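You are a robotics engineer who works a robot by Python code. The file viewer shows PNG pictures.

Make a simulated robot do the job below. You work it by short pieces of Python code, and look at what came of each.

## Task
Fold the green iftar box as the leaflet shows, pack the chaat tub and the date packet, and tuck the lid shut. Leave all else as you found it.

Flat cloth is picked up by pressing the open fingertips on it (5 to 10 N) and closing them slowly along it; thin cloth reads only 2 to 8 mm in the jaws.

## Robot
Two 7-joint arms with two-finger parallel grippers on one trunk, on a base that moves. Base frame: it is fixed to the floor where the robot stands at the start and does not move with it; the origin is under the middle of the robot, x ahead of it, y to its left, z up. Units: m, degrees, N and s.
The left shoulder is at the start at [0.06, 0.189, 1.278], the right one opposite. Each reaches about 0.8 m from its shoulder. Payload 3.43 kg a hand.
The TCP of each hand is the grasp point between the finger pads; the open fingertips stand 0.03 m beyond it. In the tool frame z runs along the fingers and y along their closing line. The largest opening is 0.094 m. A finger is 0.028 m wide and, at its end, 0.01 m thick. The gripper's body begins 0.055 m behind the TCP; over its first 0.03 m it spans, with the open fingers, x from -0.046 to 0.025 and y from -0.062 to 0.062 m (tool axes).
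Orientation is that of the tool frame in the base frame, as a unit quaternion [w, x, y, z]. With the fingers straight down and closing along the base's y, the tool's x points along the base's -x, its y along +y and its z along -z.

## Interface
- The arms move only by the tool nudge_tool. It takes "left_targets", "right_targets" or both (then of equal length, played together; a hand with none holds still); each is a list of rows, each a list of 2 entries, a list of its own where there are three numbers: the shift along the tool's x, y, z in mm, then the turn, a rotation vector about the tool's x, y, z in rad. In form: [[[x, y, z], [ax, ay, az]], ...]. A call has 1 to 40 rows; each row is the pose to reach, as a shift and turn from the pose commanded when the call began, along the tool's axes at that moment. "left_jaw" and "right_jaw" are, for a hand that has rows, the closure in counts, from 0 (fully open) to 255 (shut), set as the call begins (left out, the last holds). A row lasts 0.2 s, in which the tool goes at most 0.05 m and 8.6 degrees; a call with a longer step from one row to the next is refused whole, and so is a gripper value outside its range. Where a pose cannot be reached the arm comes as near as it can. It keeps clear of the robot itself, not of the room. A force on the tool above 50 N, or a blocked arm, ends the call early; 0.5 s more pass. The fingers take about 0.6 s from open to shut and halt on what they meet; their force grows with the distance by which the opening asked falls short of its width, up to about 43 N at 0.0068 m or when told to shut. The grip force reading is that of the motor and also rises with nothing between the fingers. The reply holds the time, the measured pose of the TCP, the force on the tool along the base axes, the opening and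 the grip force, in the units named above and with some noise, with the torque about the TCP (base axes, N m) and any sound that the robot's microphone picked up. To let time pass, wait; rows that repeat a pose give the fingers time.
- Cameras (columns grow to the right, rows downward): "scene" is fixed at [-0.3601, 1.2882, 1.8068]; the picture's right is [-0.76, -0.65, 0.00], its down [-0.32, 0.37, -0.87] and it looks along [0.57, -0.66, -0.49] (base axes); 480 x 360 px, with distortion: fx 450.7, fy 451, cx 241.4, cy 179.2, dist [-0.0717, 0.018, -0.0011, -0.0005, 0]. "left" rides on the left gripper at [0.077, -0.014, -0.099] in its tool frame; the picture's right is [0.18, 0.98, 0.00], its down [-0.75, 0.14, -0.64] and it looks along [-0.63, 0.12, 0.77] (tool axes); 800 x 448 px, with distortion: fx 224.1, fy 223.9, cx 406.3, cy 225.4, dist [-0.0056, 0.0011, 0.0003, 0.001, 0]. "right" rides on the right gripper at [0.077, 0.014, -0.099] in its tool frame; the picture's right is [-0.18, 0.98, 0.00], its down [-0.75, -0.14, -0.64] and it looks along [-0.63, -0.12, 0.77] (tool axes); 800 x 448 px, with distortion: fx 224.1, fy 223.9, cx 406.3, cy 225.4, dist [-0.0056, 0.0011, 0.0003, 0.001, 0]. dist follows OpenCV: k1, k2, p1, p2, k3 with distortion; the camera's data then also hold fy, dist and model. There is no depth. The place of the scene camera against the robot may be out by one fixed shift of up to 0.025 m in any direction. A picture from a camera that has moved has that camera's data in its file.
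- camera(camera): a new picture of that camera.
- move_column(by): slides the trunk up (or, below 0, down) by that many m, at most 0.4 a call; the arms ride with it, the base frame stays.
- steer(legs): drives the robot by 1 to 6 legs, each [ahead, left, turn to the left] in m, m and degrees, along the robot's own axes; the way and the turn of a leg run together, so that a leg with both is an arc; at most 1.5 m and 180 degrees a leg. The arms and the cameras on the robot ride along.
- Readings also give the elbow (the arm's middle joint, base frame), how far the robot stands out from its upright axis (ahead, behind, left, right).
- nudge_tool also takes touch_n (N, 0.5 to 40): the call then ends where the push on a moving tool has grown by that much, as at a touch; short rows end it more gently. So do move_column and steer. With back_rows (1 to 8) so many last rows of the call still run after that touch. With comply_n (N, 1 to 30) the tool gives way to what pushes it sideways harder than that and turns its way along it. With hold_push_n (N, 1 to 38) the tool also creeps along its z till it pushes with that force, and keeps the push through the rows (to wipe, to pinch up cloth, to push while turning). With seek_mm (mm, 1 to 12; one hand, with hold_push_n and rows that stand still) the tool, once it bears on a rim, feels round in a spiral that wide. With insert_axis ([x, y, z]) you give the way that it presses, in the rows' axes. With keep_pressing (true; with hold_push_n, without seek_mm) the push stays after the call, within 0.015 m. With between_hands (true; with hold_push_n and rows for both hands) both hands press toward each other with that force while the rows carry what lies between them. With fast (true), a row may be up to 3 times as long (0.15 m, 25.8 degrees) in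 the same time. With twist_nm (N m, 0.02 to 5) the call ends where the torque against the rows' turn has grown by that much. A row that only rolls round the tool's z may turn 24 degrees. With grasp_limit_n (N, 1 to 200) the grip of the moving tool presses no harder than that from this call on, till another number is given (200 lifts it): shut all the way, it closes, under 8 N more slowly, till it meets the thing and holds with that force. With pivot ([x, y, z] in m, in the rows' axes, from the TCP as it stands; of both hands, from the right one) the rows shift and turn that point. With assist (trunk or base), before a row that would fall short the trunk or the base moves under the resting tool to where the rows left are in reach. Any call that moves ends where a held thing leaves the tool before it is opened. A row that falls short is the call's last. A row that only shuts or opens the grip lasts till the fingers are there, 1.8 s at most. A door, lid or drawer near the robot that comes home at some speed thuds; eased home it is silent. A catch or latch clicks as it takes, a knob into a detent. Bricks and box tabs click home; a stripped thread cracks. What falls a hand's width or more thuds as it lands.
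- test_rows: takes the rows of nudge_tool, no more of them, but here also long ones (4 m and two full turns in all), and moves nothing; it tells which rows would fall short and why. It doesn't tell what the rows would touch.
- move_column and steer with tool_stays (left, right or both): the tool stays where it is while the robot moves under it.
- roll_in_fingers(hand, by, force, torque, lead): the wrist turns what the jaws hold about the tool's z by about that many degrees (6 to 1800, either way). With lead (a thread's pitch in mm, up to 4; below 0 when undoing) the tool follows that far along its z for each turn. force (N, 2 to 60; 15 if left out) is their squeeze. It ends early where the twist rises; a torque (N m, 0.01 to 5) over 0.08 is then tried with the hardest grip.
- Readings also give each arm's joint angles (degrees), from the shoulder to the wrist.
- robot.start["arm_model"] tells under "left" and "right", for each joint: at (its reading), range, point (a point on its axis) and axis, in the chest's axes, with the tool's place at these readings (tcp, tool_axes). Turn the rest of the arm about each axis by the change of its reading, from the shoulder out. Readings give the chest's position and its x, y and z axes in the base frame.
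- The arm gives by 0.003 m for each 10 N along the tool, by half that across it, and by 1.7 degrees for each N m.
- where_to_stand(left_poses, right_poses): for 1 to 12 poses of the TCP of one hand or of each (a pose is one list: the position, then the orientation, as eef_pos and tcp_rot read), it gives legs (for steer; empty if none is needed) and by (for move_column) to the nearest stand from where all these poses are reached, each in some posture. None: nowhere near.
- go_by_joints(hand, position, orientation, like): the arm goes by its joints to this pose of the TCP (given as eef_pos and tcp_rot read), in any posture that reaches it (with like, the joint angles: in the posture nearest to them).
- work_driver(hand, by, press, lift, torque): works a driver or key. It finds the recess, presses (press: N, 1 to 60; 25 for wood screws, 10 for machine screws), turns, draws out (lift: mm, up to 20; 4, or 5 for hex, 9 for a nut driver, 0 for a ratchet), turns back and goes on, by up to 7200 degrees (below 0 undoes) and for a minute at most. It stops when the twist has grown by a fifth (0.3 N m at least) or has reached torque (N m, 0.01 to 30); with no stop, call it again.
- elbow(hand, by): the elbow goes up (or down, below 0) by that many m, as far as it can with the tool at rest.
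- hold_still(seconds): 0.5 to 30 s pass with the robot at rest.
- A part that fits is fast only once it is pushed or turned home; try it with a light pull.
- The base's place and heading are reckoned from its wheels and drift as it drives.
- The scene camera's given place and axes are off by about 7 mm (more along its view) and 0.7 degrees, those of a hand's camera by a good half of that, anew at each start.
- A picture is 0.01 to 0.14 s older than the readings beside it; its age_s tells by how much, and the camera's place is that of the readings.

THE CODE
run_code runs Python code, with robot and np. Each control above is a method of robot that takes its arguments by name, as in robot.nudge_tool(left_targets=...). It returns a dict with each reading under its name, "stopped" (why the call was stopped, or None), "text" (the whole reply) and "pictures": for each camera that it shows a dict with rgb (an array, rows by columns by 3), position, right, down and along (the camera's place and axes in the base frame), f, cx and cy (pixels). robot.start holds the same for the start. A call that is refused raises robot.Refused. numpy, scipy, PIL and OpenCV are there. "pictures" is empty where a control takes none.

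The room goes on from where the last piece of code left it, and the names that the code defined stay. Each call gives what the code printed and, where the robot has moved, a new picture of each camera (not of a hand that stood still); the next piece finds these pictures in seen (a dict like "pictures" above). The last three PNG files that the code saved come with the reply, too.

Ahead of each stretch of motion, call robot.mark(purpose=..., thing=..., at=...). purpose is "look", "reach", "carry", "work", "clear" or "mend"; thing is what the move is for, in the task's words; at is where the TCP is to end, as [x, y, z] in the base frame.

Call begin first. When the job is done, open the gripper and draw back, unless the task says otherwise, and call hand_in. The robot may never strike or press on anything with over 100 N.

Request:
begin()

```text
The code runs in /workdir/runs/start0.
clock: 0.0
left_eef_pos: [0.2249, 0.5071, 1.1184]
left_tcp_rot: [0.0, 0.0, 1.0, -0.001]
left_force: [0.7, -0.4, 0.3]
left_wrist_torque: [0.01, -0.02, -0.01]
left_gripper_width: 0.094
left_grip_force: 0.1
left_joint angles: [62.6, 16.8, 23.9, 105.0, 0.0, 34.4, -62.6]
left_elbow: [0.1407, 0.3455, 1.5282]
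right_eef_pos: [0.3463, -0.0506, 1.0997]
right_tcp_rot: [0.0, 0.0, 1.0, -0.001]
right_force: [-0.2, 0.0, -0.1]
right_wrist_torque: [0.0, -0.01, -0.03]
right_gripper_width: 0.0941
right_grip_force: 0.0
right_joint angles: [-25.5, 17.0, 20.0, 117.9, 0.0, 25.1, 25.5]
right_elbow: [0.2117, -0.1167, 1.5371]
trunk travel left (down, up): [-0.85, 0.14]
robot x, y, heading: [-0.0049, -0.0009, -0.1]
stands out: [0.399, 0.23, 0.569, 0.275]
chest position: [0.0009, 0.0014, 1.2784]
chest axes: [[1.0, 0.0, -0.0008], [0.0, 1.0, -0.0013], [0.0008, 0.0013, 1.0]]
at 0 s; pictures: scene, right, left
```

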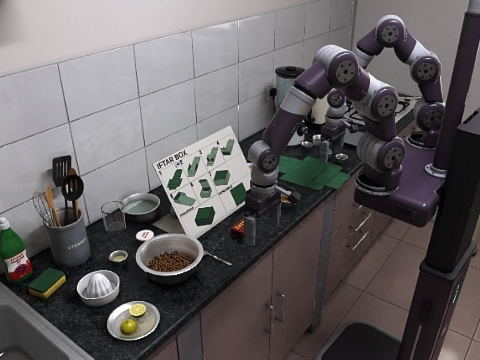

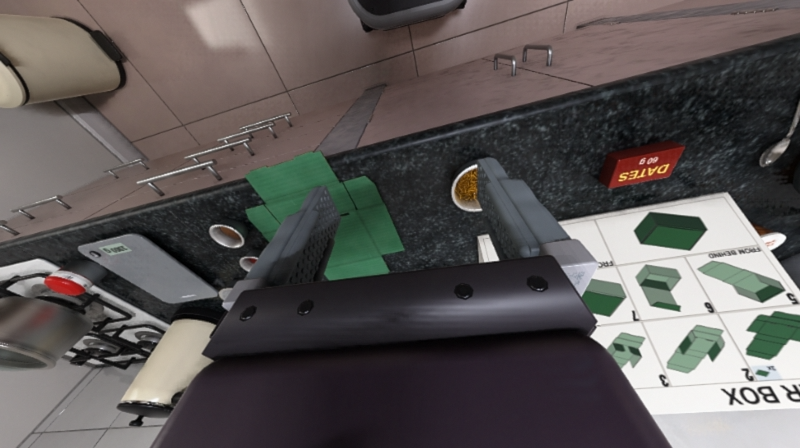

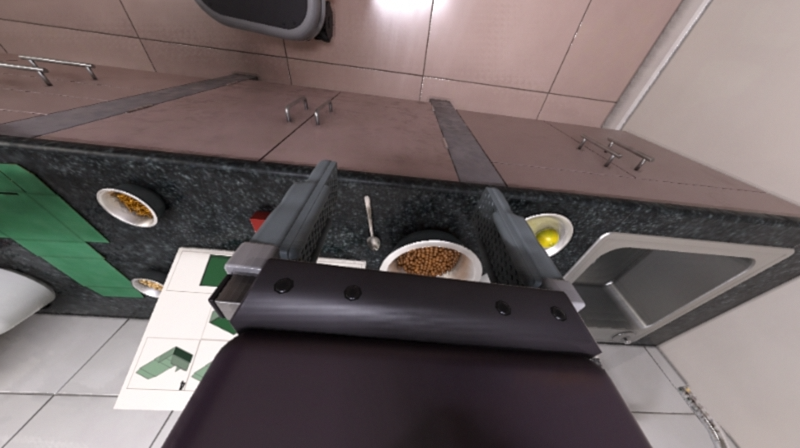

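```python
from PIL import Image
import cv2, json
print(robot.start.keys())
for k,v in robot.start['pictures'].items():
    print(k,{a:(b if a!='rgb' else b.shape) for a,b in v.items()})
    Image.fromarray(v['rgb']).save(f'{k}0.png')
print(robot.start['arm_model'])
P=robot.start['pictures']
def up(img,box,s,name,rot=False):
    im=Image.fromarray(img).crop(box); im=im.resize((int(im.width*s),int(im.height*s)),Image.BICUBIC)
    if rot: im=im.rotate(180)
    im.save(name)
up(P['scene']['rgb'],(130,100,370,280),5,'a.png')
up(P['right']['rgb'],(400,100,800,448),3,'b.png',True)
up(P['right']['rgb'],(170,100,520,330),4,'c.png',True)
```

```text
dict_keys(['stopped', 'text', 'clock', 'left_eef_pos', 'left_tcp_rot', 'left_force', 'left_wrist_torque', 'left_gripper_width', 'left_grip_force', 'left_joint angles', 'left_elbow', 'right_eef_pos', 'right_tcp_rot', 'right_force', 'right_wrist_torque', 'right_gripper_width', 'right_grip_force', 'right_joint angles', 'right_elbow', 'trunk travel left (down, up)', 'robot x, y, heading', 'stands out', 'chest position', 'chest axes', 'pictures', 'arm_model'])
scene {'position': array([-0.3601,  1.2882,  1.8068]), 'right': array([-0.7582, -0.652 ,  0.    ]), 'down': array([-0.3175,  0.3692, -0.8734]), 'along': array([ 0.5695, -0.6622, -0.487 ]), 'f': 450.7, 'cx': 241.4, 'cy': 179.2, 'fy': 451.0, 'dist': array([-0.0717,  0.018 , -0.0011, -0.0005,  0.    ]), 'model': 'radial', 'age_s': 0.053, 'rgb': (360, 480, 3)}
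right {'position': array([ 0.2687, -0.0367,  1.2009]), 'right': array([ 1.834e-01,  9.830e-01, -2.000e-04]), 'down': array([ 0.7539, -0.1405,  0.6419]), 'along': array([ 0.631 , -0.1178, -0.7668]), 'f': 224.1, 'cx': 406.3, 'cy': 225.4, 'fy': 223.9, 'dist': array([-0.0056,  0.0011,  0.0003,  0.001 ,  0.    ]), 'model': 'radial', 'age_s': 0.05, 'rgb': (448, 800, 3)}
left {'position': array([0.1493, 0.4917, 1.2187]), 'right': array([-0.1831,  0.9831,  0.0021]), 'down': array([0.7543, 0.1391, 0.6416]), 'along': array([ 0.6304,  0.1191, -0.767 ]), 'f': 224.1, 'cx': 406.3, 'cy': 225.4, 'fy': 223.9, 'dist': array([-0.0056,  0.0011,  0.0003,  0.001 ,  0.    ]), 'model': 'radial', 'age_s': 0.041, 'rgb': (448, 800, 3)}
{'left': {'at': [62.61, 16.79, 23.86, 104.96, -0.02, 34.37, -62.6], 'range': [[-129.0, 129.0], [-18.0, 155.0], [-26.0, 95.0], [2.0, 147.0], [-164.0, 164.0], [-115.0, 55.0], [-172.0, 172.0]], 'point': [[0.059, 0.1873, -0.0993], [0.0589, 0.1872, 0.0007], [0.0799, 0.2277, 0.1528], [0.1395, 0.3427, 0.2508], [0.1752, 0.4116, 0.1991], [0.2231, 0.5041, 0.0475], [0.2232, 0.5042, -0.0225]], 'axis': [[-0.0008, -0.0013, 1.0], [-0.8879, 0.46, -0.0001], [-0.8879, 0.46, -0.0001], [-0.8879, 0.46, -0.0001], [-0.2605, -0.5026, 0.8243], [-0.8878, 0.4602, 0.0], [-0.0009, -0.0017, 1.0]], 'slides': [False, False, False, False, False, False, False], 'tcp': [0.2233, 0.5044, -0.1575], 'tool_axes': [[-1.0, 0.0, -0.0009], [0.0, 1.0, 0.0017], [0.0009, 0.0017, -1.0]]}, 'right': {'at': [-25.53, 17.02, 19.98, 117.85, 0.03, 25.13, 25.51], 'range': [[-129.0, 129.0], [-18.0, 155.0], [-26.0, 95.0], [2.0, 147.0], [-164.0, 164.0], [-115.0, 55.0], [-172.0, 172.0]], 'point': [[0.059, -0.1904, -0.0998], [0.0589, -0.1905, 0.0002], [0.1008, -0.1707, 0.1521], [0.2119, -0.1177, 0.2581], [0.2734, -0.0882, 0.1946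], [0.3441, -0.0543, 0.0282], [0.3441, -0.0542, -0.0418]], 'axis': [[0.0008, 0.0013, -1.0], [-0.431, 0.9023, 0.0008], [-0.431, 0.9023, 0.0008], [-0.431, 0.9023, 0.0008], [0.3841, 0.1843, -0.9047], [-0.4306, 0.9025, 0.001], [0.0009, 0.0016, -1.0]], 'slides': [False, False, False, False, False, False, False], 'tcp': [0.3443, -0.054, -0.1768], 'tool_axes': [[-1.0, 0.0, -0.0009], [0.0, 1.0, 0.0016], [0.0009, 0.0016, -1.0]]}}
at 0 s; pictures: a.png, b.png, c.png
```

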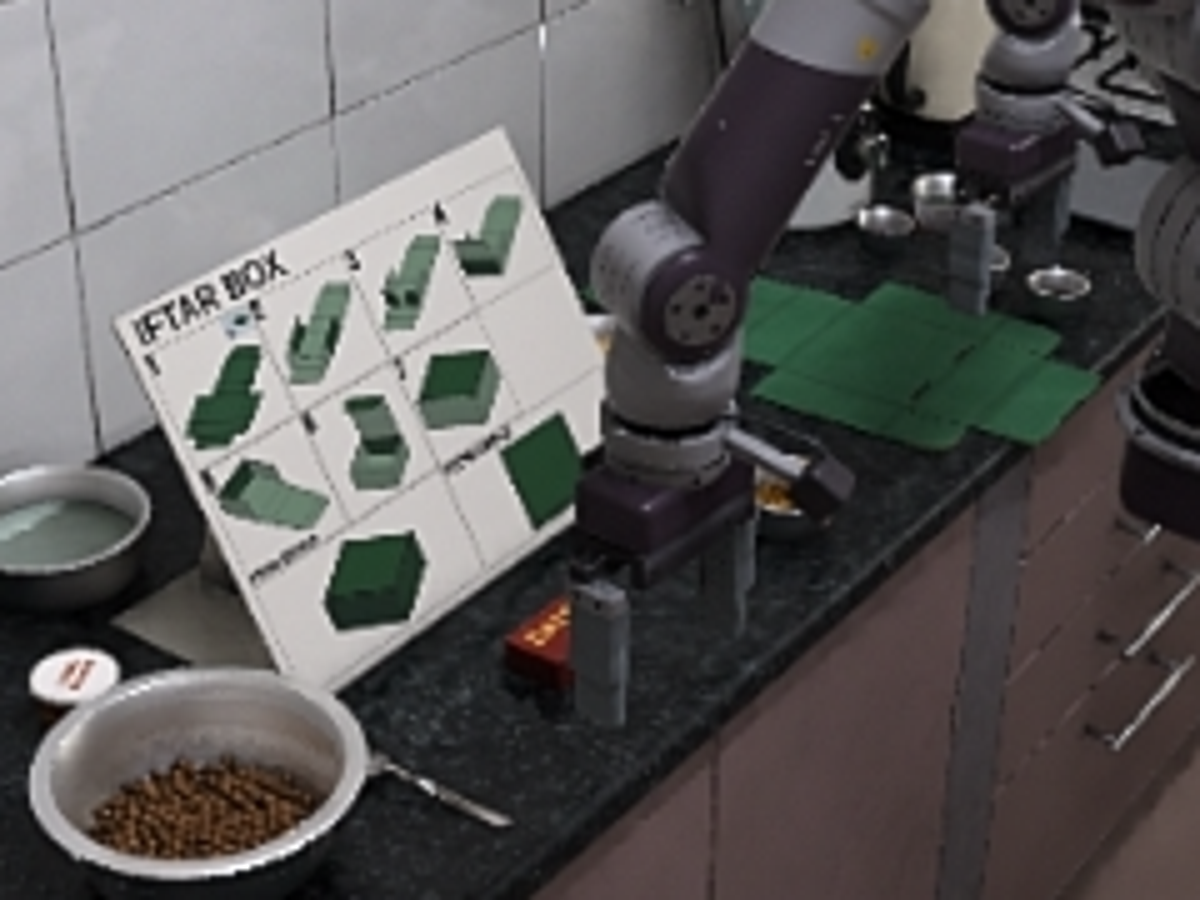

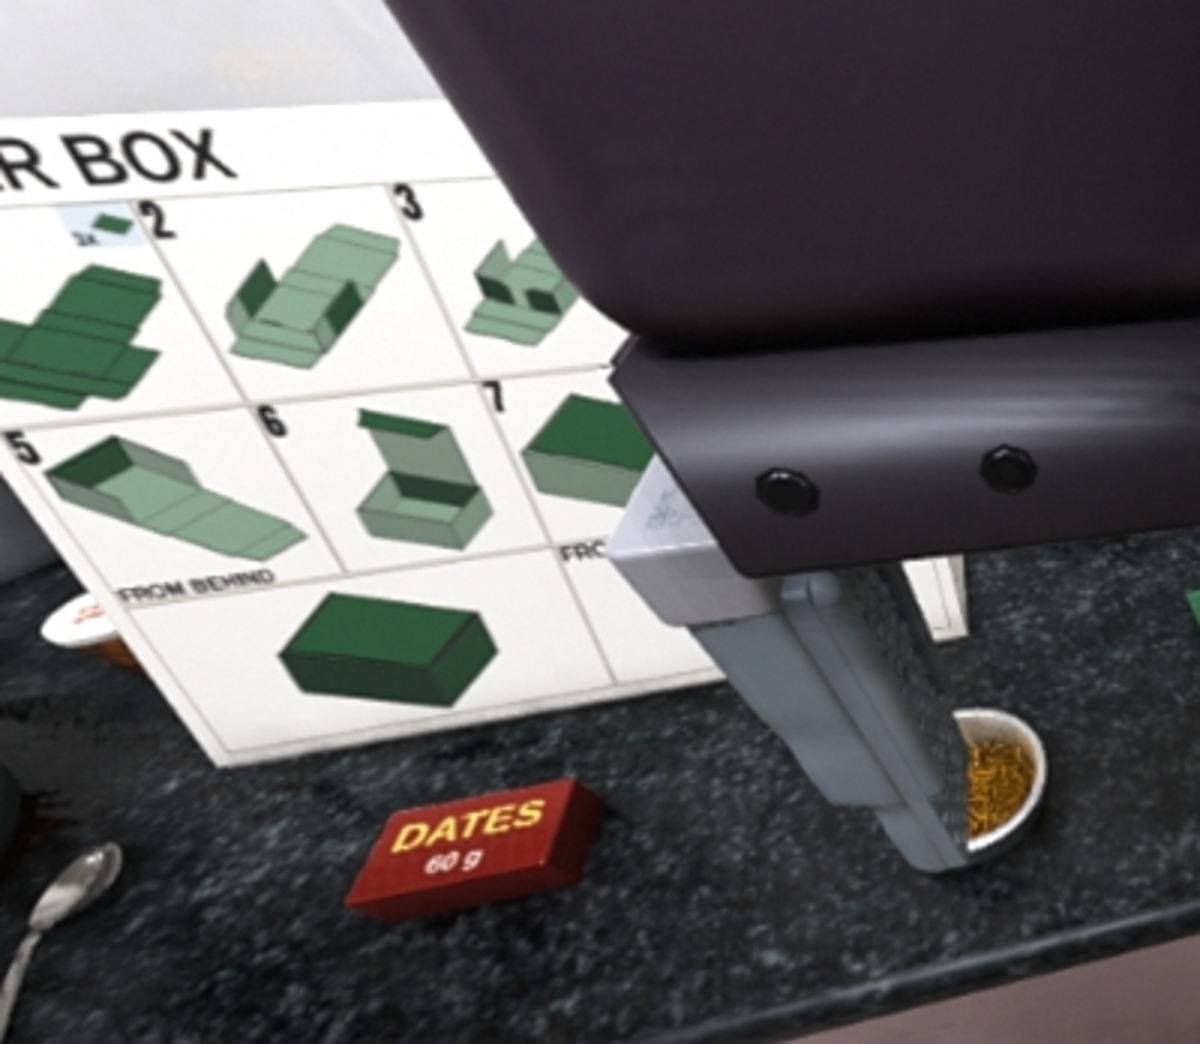

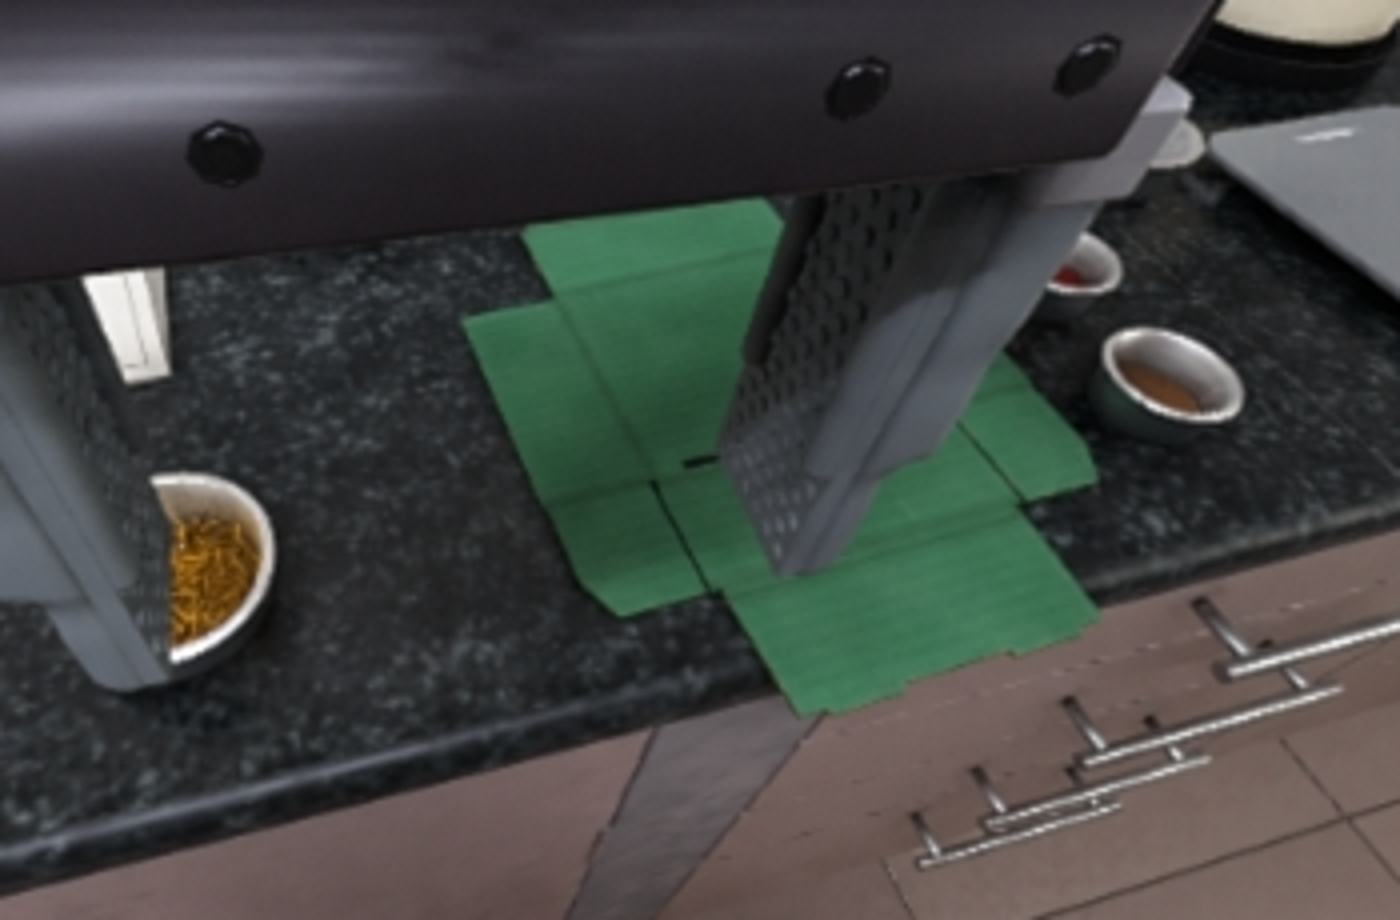

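```python
from scipy.spatial.transform import Rotation as Rot
import time
def snap(cam,n=6):
    ps=[robot.camera(camera=cam)['pictures'][cam] for i in range(n)]
    p=dict(ps[-1]); p['rgb']=np.mean([q['rgb'].astype(float) for q in ps],0).round().astype(np.uint8)
    return p
def KD(p): return np.array([[p['f'],0,p['cx']],[0,p.get('fy',p['f']),p['cy']],[0,0,1.]]),np.array(p['dist'],float)
def RC(p): return np.array([p['right'],p['down'],p['along']],float)
def ray(p,uv):
    K,D=KD(p); n=cv2.undistortPoints(np.array(uv,float).reshape(-1,1,2),K,D).reshape(-1,2)
    d=np.c_[n,np.ones(len(n))]@RC(p); return d/np.linalg.norm(d,axis=1)[:,None]
def onz(p,uv,z):
    d=ray(p,uv); o=np.array(p['position']); return o+d*((z-o[2])/d[:,2])[:,None]
def proj(p,X):
    K,D=KD(p); X=np.array(X,float).reshape(-1,3); c=(X-p['position'])@RC(p).T
    x=c[:,0]/c[:,2]; y=c[:,1]/c[:,2]; r2=x*x+y*y; k=1+D[0]*r2+D[1]*r2*r2+D[4]*r2**3
    xd=x*k+2*D[2]*x*y+D[3]*(r2+2*x*x); yd=y*k+D[2]*(r2+2*y*y)+2*D[3]*x*y
    o=np.c_[K[0,0]*xd+K[0,2],K[1,1]*yd+K[1,2]]; o[c[:,2]<=0]=-1e4
    return o
def tri(obs):
    A=np.zeros((3,3)); b=np.zeros(3); L=[]
    for p,uv in obs:
        d=ray(p,uv)[0]; M=np.eye(3)-np.outer(d,d); A+=M; b+=M@p['position']; L.append((M,p['position']))
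    X=np.linalg.solve(A,b); return X,[round(float(np.linalg.norm(M@(X-o))),4) for M,o in L]
def top(p,z,x0,x1,y0,y1,res=0.0005,grid=0.05):
    xs=np.arange(x1,x0,-res); ys=np.arange(y1,y0,-res)
    Y,X=np.meshgrid(ys,xs); uv=proj(p,np.c_[X.ravel(),Y.ravel(),np.full(X.size,z)]).astype(np.float32)
    im=cv2.remap(p['rgb'],uv[:,0].reshape(X.shape),uv[:,1].reshape(X.shape),cv2.INTER_CUBIC)
    if grid:
        for x in np.arange(np.ceil(x0/grid)*grid,x1,grid):
            r=int(round((x1-x)/res)); cv2.line(im,(0,r),(12,r),(255,255,0),1); cv2.putText(im,f'{x:.2f}',(14,r+4),0,0.4,(255,255,0),1)
            for y in np.arange(np.ceil(y0/grid)*grid,y1,grid):
                c=int(round((y1-y)/res)); cv2.drawMarker(im,(c,r),(255,255,0),cv2.MARKER_CROSS,5,1)
        for y in np.arange(np.ceil(y0/grid)*grid,y1,grid):
            c=int(round((y1-y)/res)); cv2.putText(im,f'{y:.2f}',(c-15,12),0,0.4,(255,255,0),1)
    return im
def sv(im,n): Image.fromarray(im).save(n)
S0=snap('scene',12);R0=snap('right',8);L0=snap('left',8)
print(robot.camera(camera='scene')['text'])
up(S0['rgb'],(145,120,265,245),9,'a.png')
up(S0['rgb'],(250,130,370,220),10,'b.png')
up(L0['rgb'],(0,120,300,420),4,'c.png',True)
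```

```text
taken
at 0 s; pictures: a.png, b.png, c.png
```

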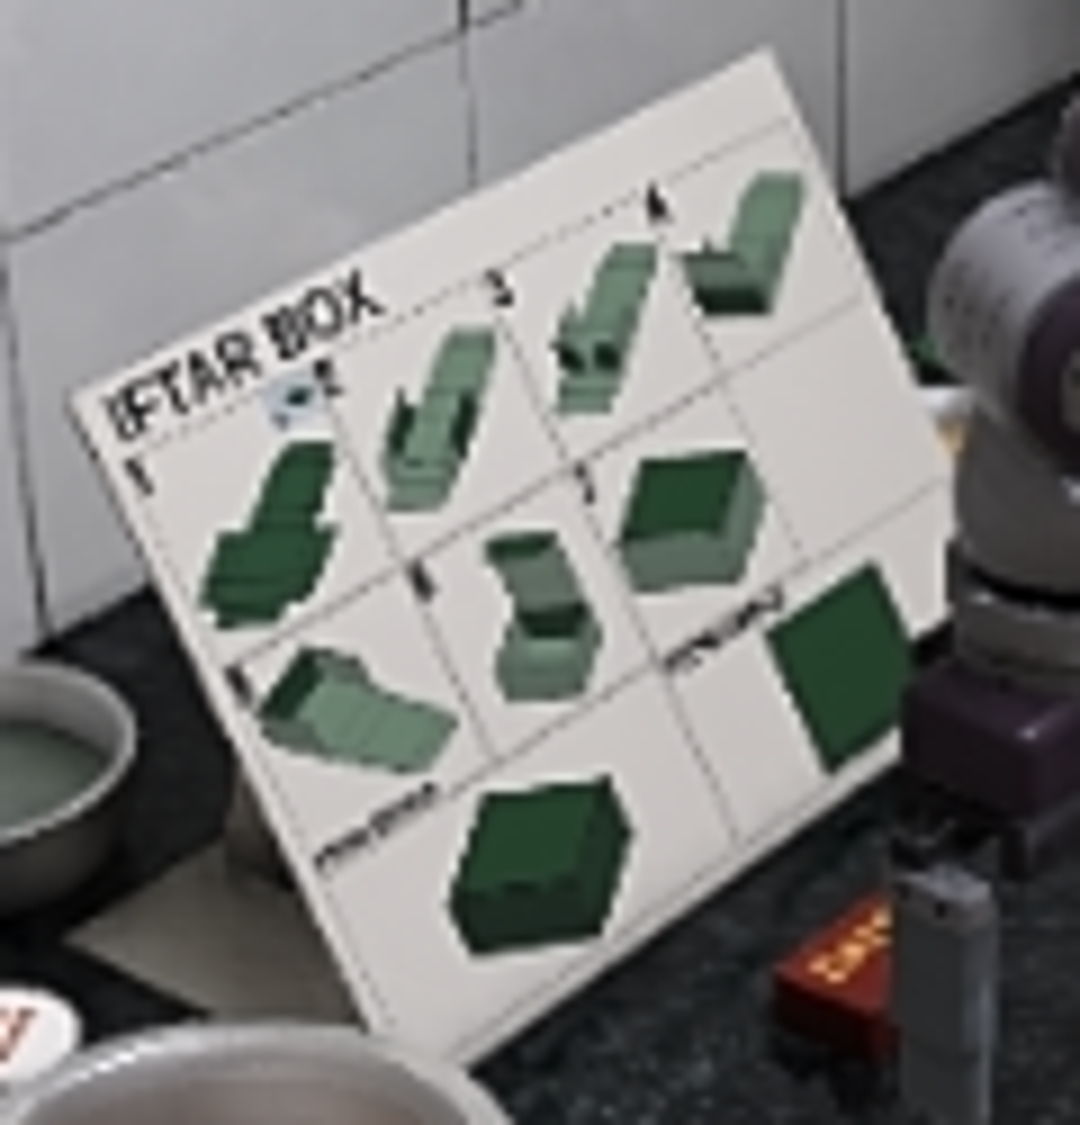

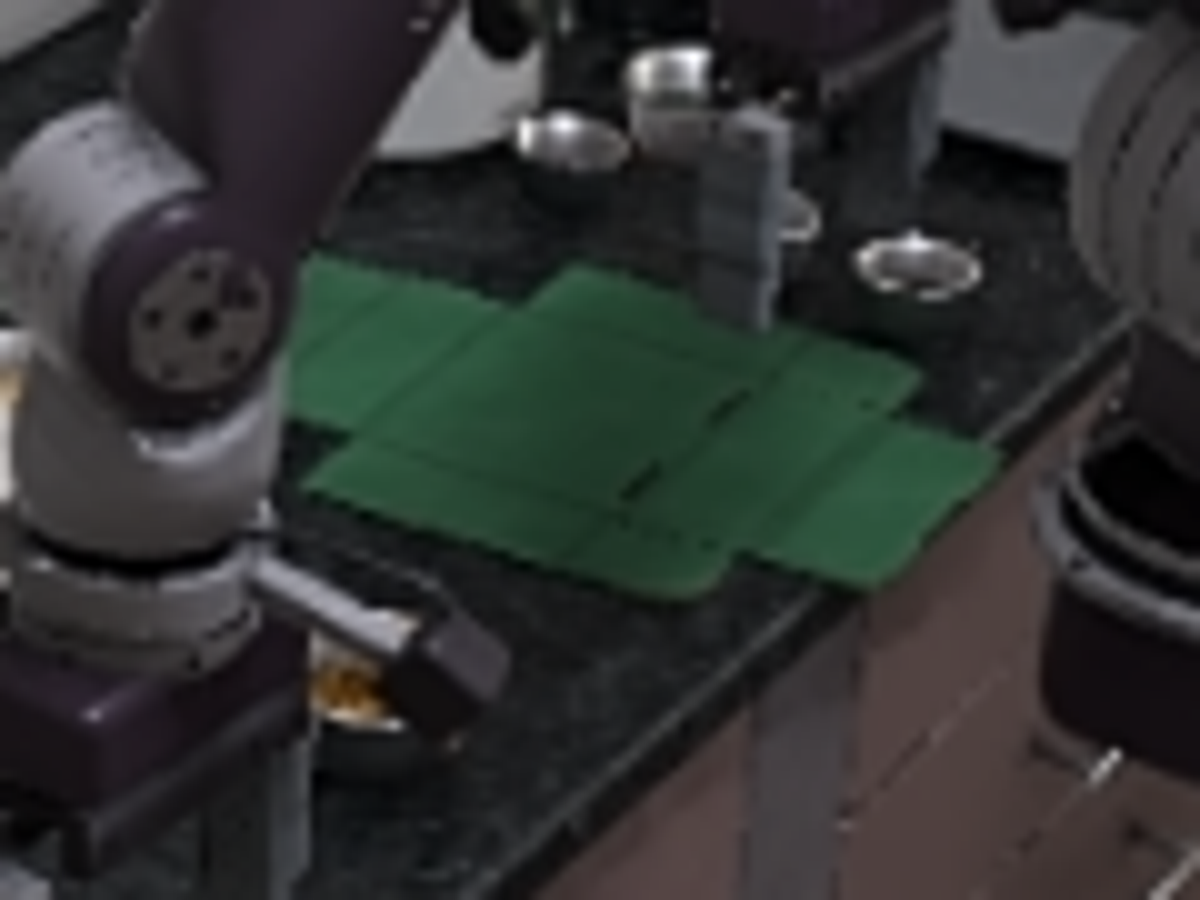

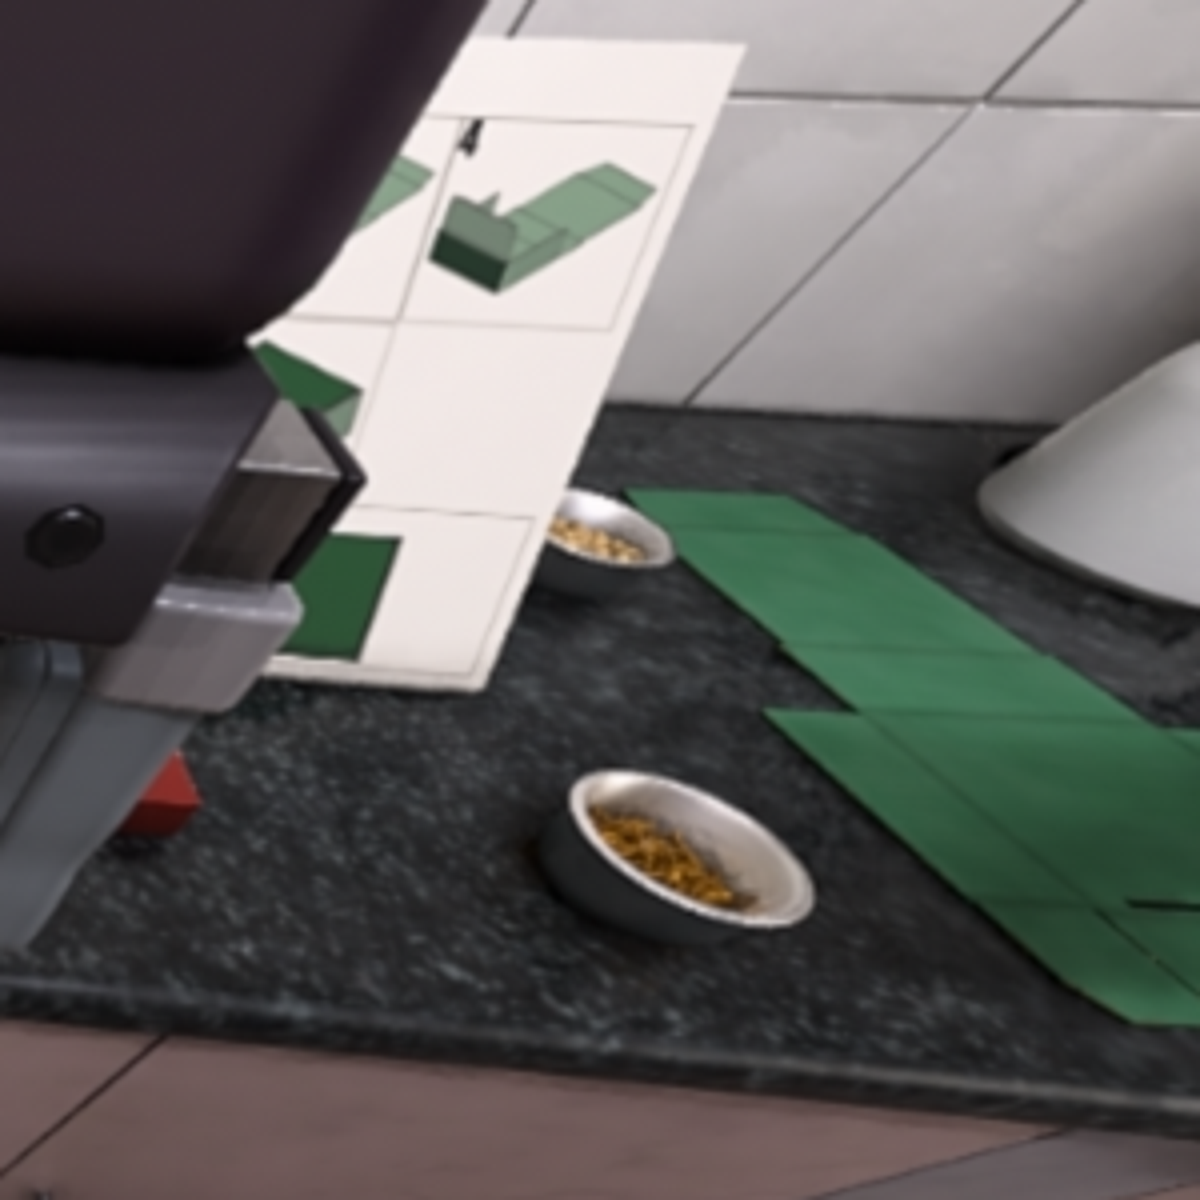

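```python
fs=lambda a,b:(250+a/10-.5,130+b/10-.5)
fr=lambda a,b:(520-a/4-.5,330-b/4-.5)
fl=lambda a,b:(300-a/4-.5,420-b/4-.5)
for o in [[(S0,fs(298,488)),(R0,fr(463,322)),(L0,fl(763,711))],
          [(R0,fr(463,322)),(L0,fl(763,711))],
          [(R0,fr(553,298)),(L0,fl(860,711))],
          [(R0,fr(620,615)),(L0,fl(1125,1021))],
          [(R0,fr(655,482)),(L0,fl(1093,908))],
          [(R0,fr(523,230)),(L0,fl(778,646))],
          [(S0,fs(1005,458)),(R0,fr(1100,615))],
          [(S0,fs(922,372)),(R0,fr(1098,483))],
          [(S0,fs(620,498)),(R0,fr(685,464)),(L0,fl(1128,904))]]:
    print(tri(o))
```

```text
(array([ 0.62099362, -0.10820262,  0.85731278]), [0.0067, 0.003, 0.0038])
(array([ 0.61891674, -0.10791155,  0.8546783 ]), [0.0004, 0.0004])
(array([ 0.62828478, -0.16156494,  0.85511689]), [0.0004, 0.0004])
(array([ 0.4336669 , -0.13973321,  0.85391275]), [0.001, 0.001])
(array([ 0.49831959, -0.17737295,  0.85347236]), [0.0013, 0.0013])
(array([ 0.68994376, -0.1595391 ,  0.8526612 ]), [0.0027, 0.0027])
(array([ 0.39404387, -0.32390851,  0.87020658]), [0.0065, 0.0065])
(array([ 0.45392131, -0.36061933,  0.87549293]), [0.0091, 0.0091])
(array([ 0.50744953, -0.19358512,  0.85738309]), [0.0088, 0.0048, 0.0041])
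at 0 s; pictures: none, as the robot has not moved
```

```python
ZT=0.854
sv(top(R0,ZT,0.3,1.05,-0.6,0.55,0.0009),'a.png')
sv(top(L0,ZT,0.3,1.05,-0.6,0.55,0.0009),'b.png')
sv(top(S0,ZT,0.3,1.05,-0.6,0.85,0.0011),'c.png')
```

```text
at 0 s; pictures: a.png, b.png, c.png
```

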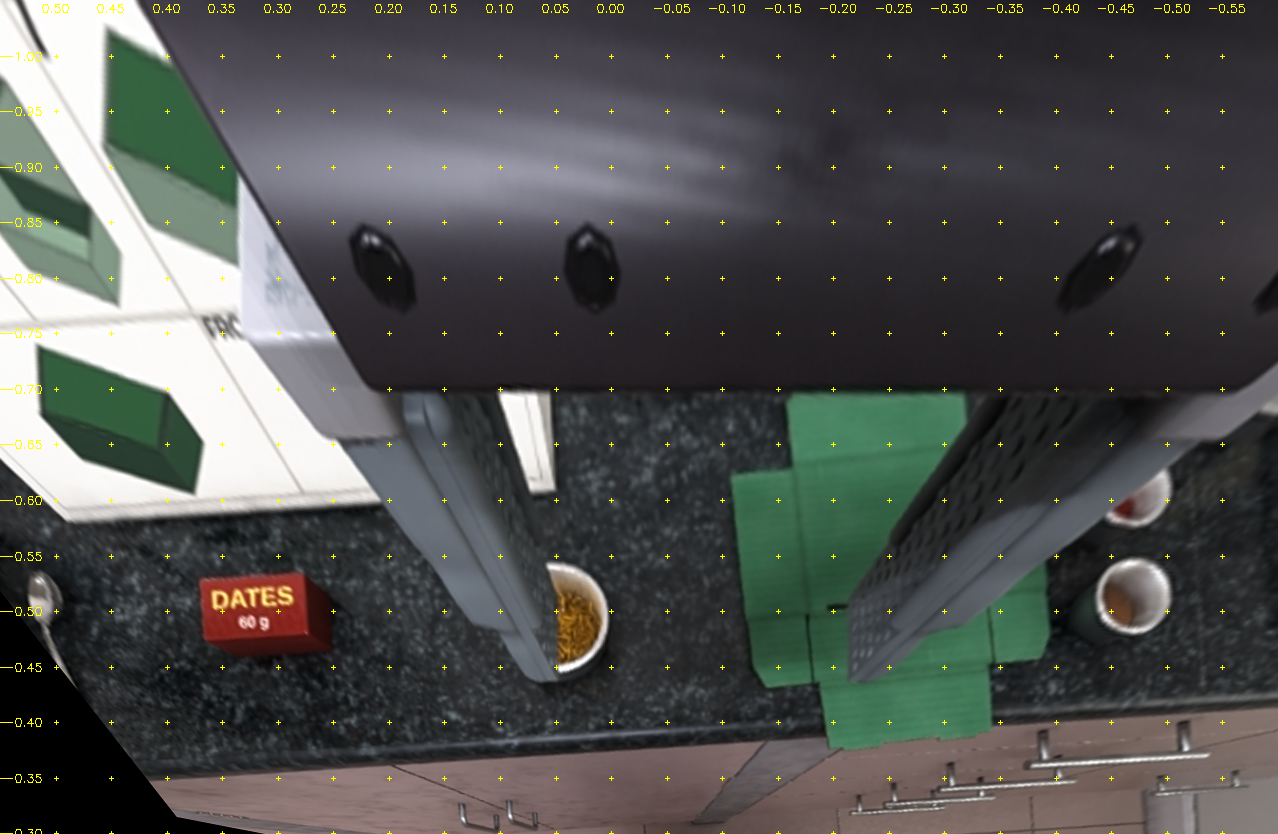

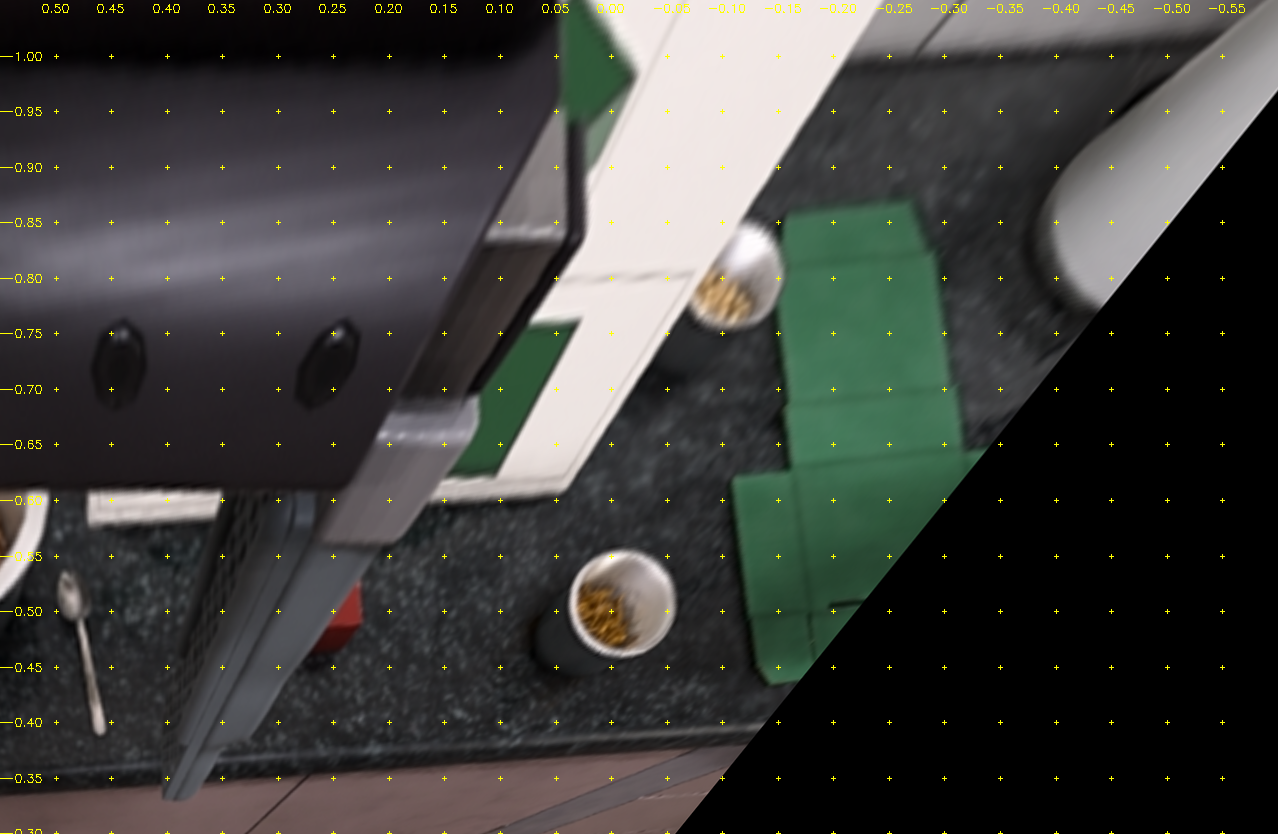

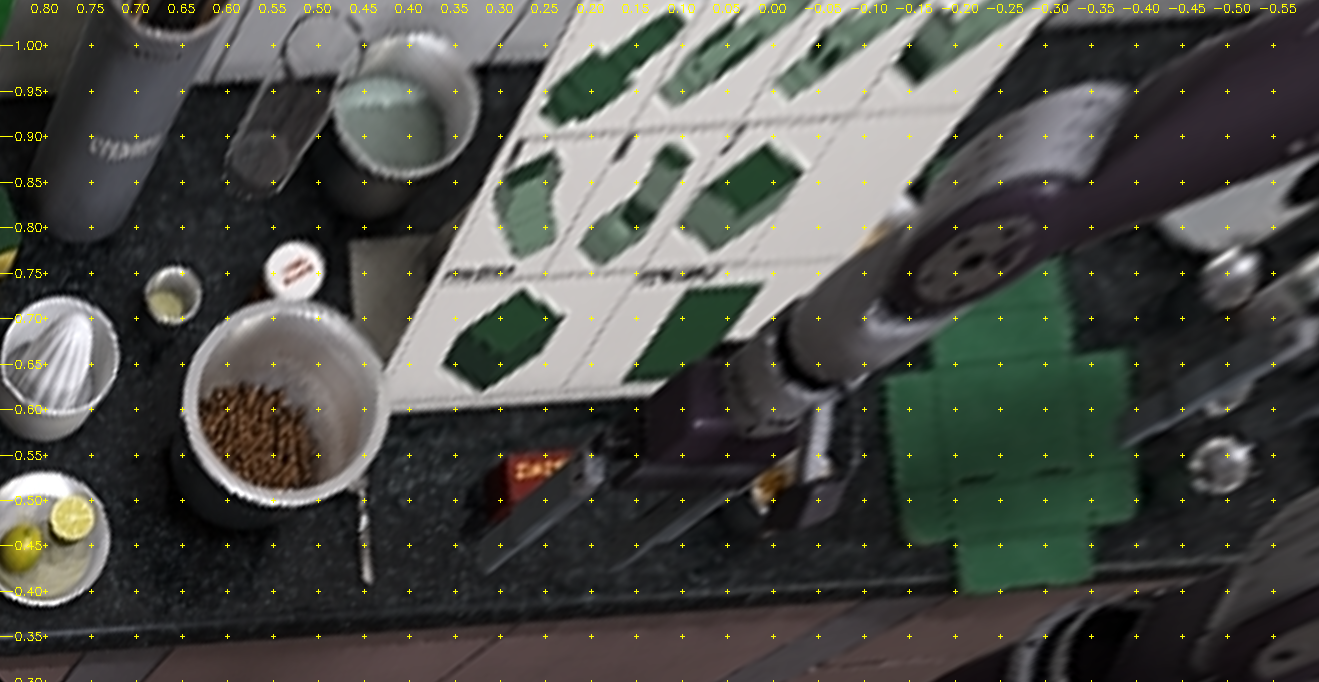

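```python
up(R0['rgb'],(180,140,600,320),3.3,'a.png')
a=Image.fromarray(S0['rgb']).crop((125,220,175,260)).resize((600,480),Image.BICUBIC)
b=Image.fromarray(R0['rgb']).crop((740,215,800,263)).rotate(180).resize((600,480),Image.BICUBIC)
c=Image.new('RGB',(1200,480)); c.paste(a,(0,0)); c.paste(b,(600,0)); c.save('b.png')
a=Image.fromarray(R0['rgb']).crop((300,0,520,70)).resize((1100,350),Image.BICUBIC)
b=Image.fromarray(L0['rgb']).crop((160,0,380,70)).resize((1100,350),Image.BICUBIC)
c=Image.new('RGB',(1100,700)); c.paste(a,(0,0)); c.paste(b,(0,350)); c.save('c.png')
print('bowl1',tri([(S0,fs(918,266)),(R0,fr(1172,375))]))
print('bowl2',tri([(S0,fs(760,215)),(R0,fr(1065,262))]))
print('sev',tri([(L0,fl(692,848)),(R0,fr(165,570))]))
print('tub',tri([(S0,(144.5,235)),(R0,(768,241))]))
```

```text
bowl1 (array([ 0.49330049, -0.41921952,  0.89300442]), [0.0078, 0.0078])
bowl2 (array([ 0.60027418, -0.45499999,  0.86914458]), [0.0072, 0.0072])
sev (array([0.46689592, 0.0416574 , 0.89178411]), [0.0005, 0.0005])
tub (array([0.68083049, 0.57223133, 0.90476411]), [0.0063, 0.0063])
at 0 s; pictures: a.png, b.png, c.png
```

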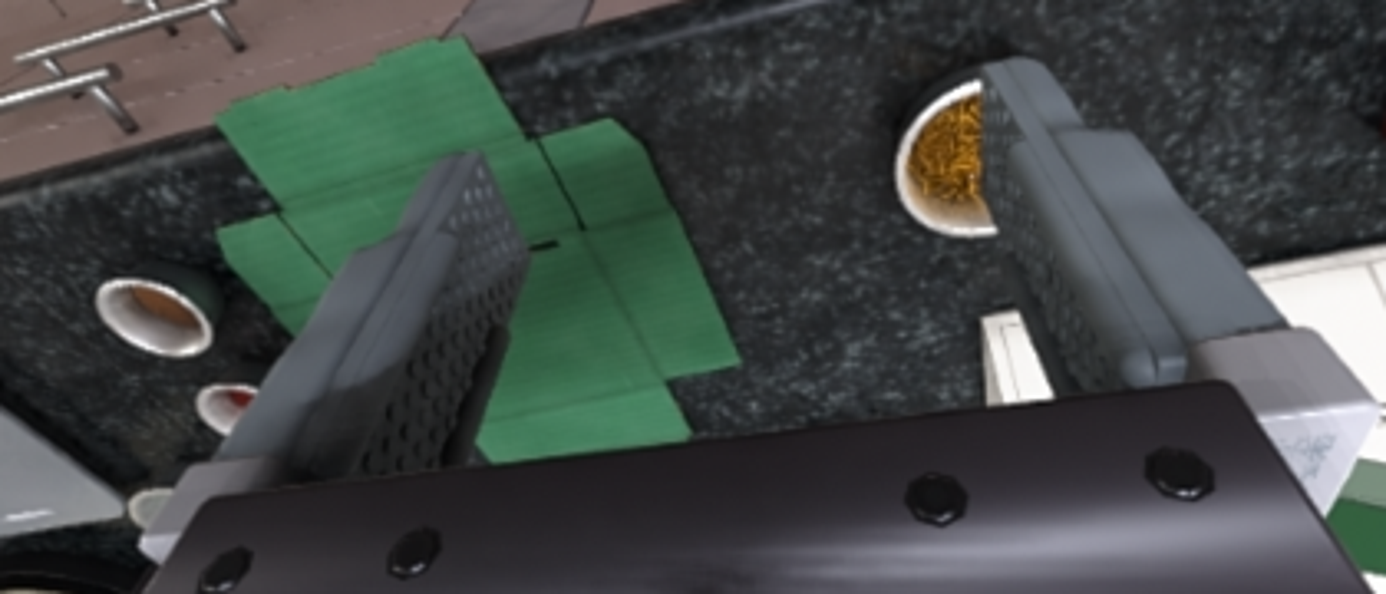

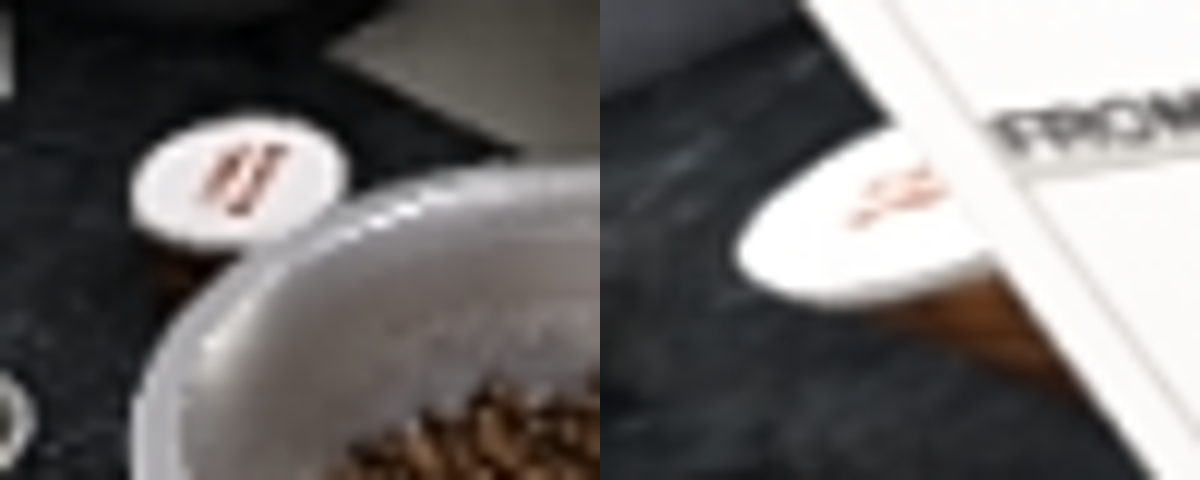

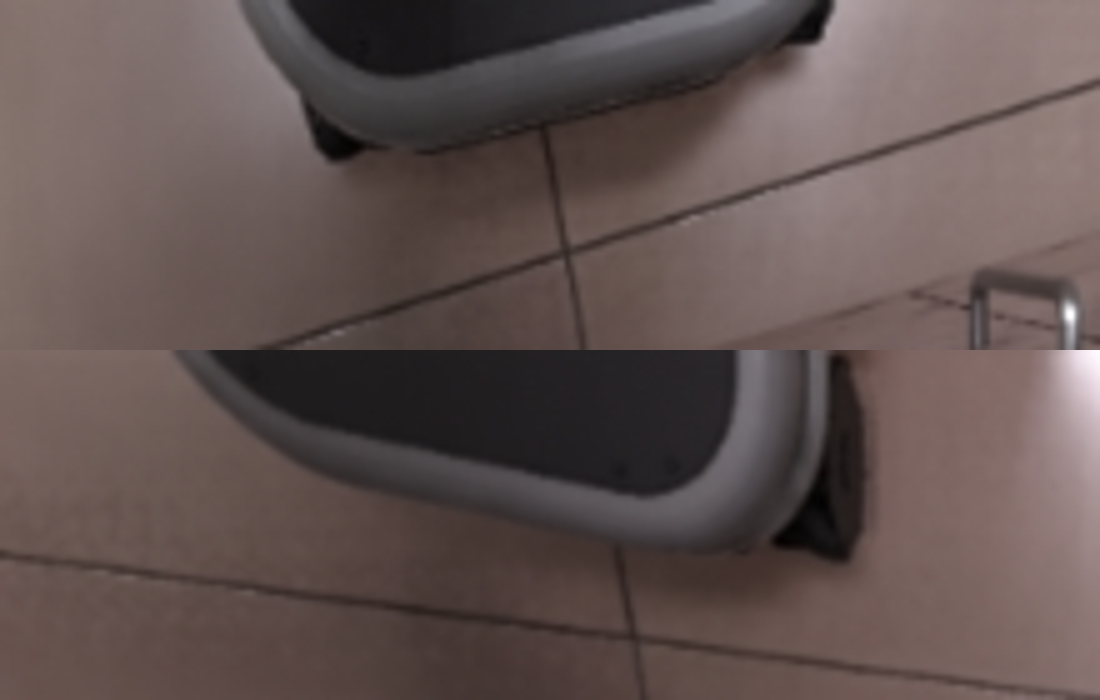

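```python
for z in (0.05,0.15,0.25):
    print(z,onz(R0,[(300+430/5,152/5),(300+720/5,82/5),(300+335/5,160/5)],z).round(3).tolist(), onz(L0,[(160+350/5,135/5),(160+700/5,200/5),(160+840/5,210/5)],z).round(3).tolist())
sv(top(R0,ZT,0.36,0.72,-0.55,-0.05,0.0004),'a.png')
# finger in tool frame: tip pixels
def Rq(q): return Rot.from_quat([q[1],q[2],q[3],q[0]]).as_matrix()
def qR(R):
    q=Rot.from_matrix(R).as_quat(); return [q[3],q[0],q[1],q[2]]
st=robot.start
def sideview(p,tcp,Rt,y,res=0.0002):
    xs=np.arange(-0.04,0.04,res); zs=np.arange(-0.06,0.045,res)
    X,Z=np.meshgrid(xs,zs); Pw=np.c_[X.ravel(),np.full(X.size,y),Z.ravel()]@Rt.T+tcp
    uv=proj(p,Pw).astype(np.float32); return cv2.remap(p['rgb'],uv[:,0].reshape(X.shape),uv[:,1].reshape(X.shape),cv2.INTER_CUBIC)
def frontview(p,tcp,Rt,x,res=0.0002):
    ys=np.arange(-0.09,0.09,res); zs=np.arange(-0.06,0.045,res)
    Y,Z=np.meshgrid(ys,zs); Pw=np.c_[np.full(Y.size,x),Y.ravel(),Z.ravel()]@Rt.T+tcp
    uv=proj(p,Pw).astype(np.float32); im=cv2.remap(p['rgb'],uv[:,0].reshape(Y.shape),uv[:,1].reshape(Y.shape),cv2.INTER_CUBIC)
    for y in np.arange(-0.08,0.09,0.01):
        for z in np.arange(-0.05,0.045,0.01): cv2.drawMarker(im,(int(round((y+0.09)/res)),int(round((z+0.06)/res))),(255,255,0),cv2.MARKER_CROSS,4,1)
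    return im
tcp=np.array(st['right_eef_pos']); Rt=Rq(st['right_tcp_rot'])
im=np.hstack([sideview(R0,tcp,Rt,-0.047),frontview(R0,tcp,Rt,0.014)])
sv(np.clip(im*1.7,0,255).astype(np.uint8),'b.png')
tcp=np.array(st['left_eef_pos']); Rt=Rq(st['left_tcp_rot'])
im=np.hstack([sideview(L0,tcp,Rt,0.047),frontview(L0,tcp,Rt,0.014)])
sv(np.clip(im*1.7,0,255).astype(np.uint8),'c.png')
```

```text
0.05 [[0.229, -0.11, 0.05], [0.231, 0.114, 0.05], [0.22, -0.184, 0.05]] [[0.238, -0.193, 0.05], [0.23, 0.073, 0.05], [0.216, 0.184, 0.05]]
0.15 [[0.233, -0.104, 0.15], [0.234, 0.101, 0.15], [0.224, -0.171, 0.15]] [[0.23, -0.134, 0.15], [0.223, 0.109, 0.15], [0.21, 0.21, 0.15]]
0.25 [[0.236, -0.098, 0.25], [0.237, 0.088, 0.25], [0.229, -0.159, 0.25]] [[0.223, -0.076, 0.25], [0.216, 0.145, 0.25], [0.204, 0.236, 0.25]]
at 0 s; pictures: a.png, b.png, c.png
```

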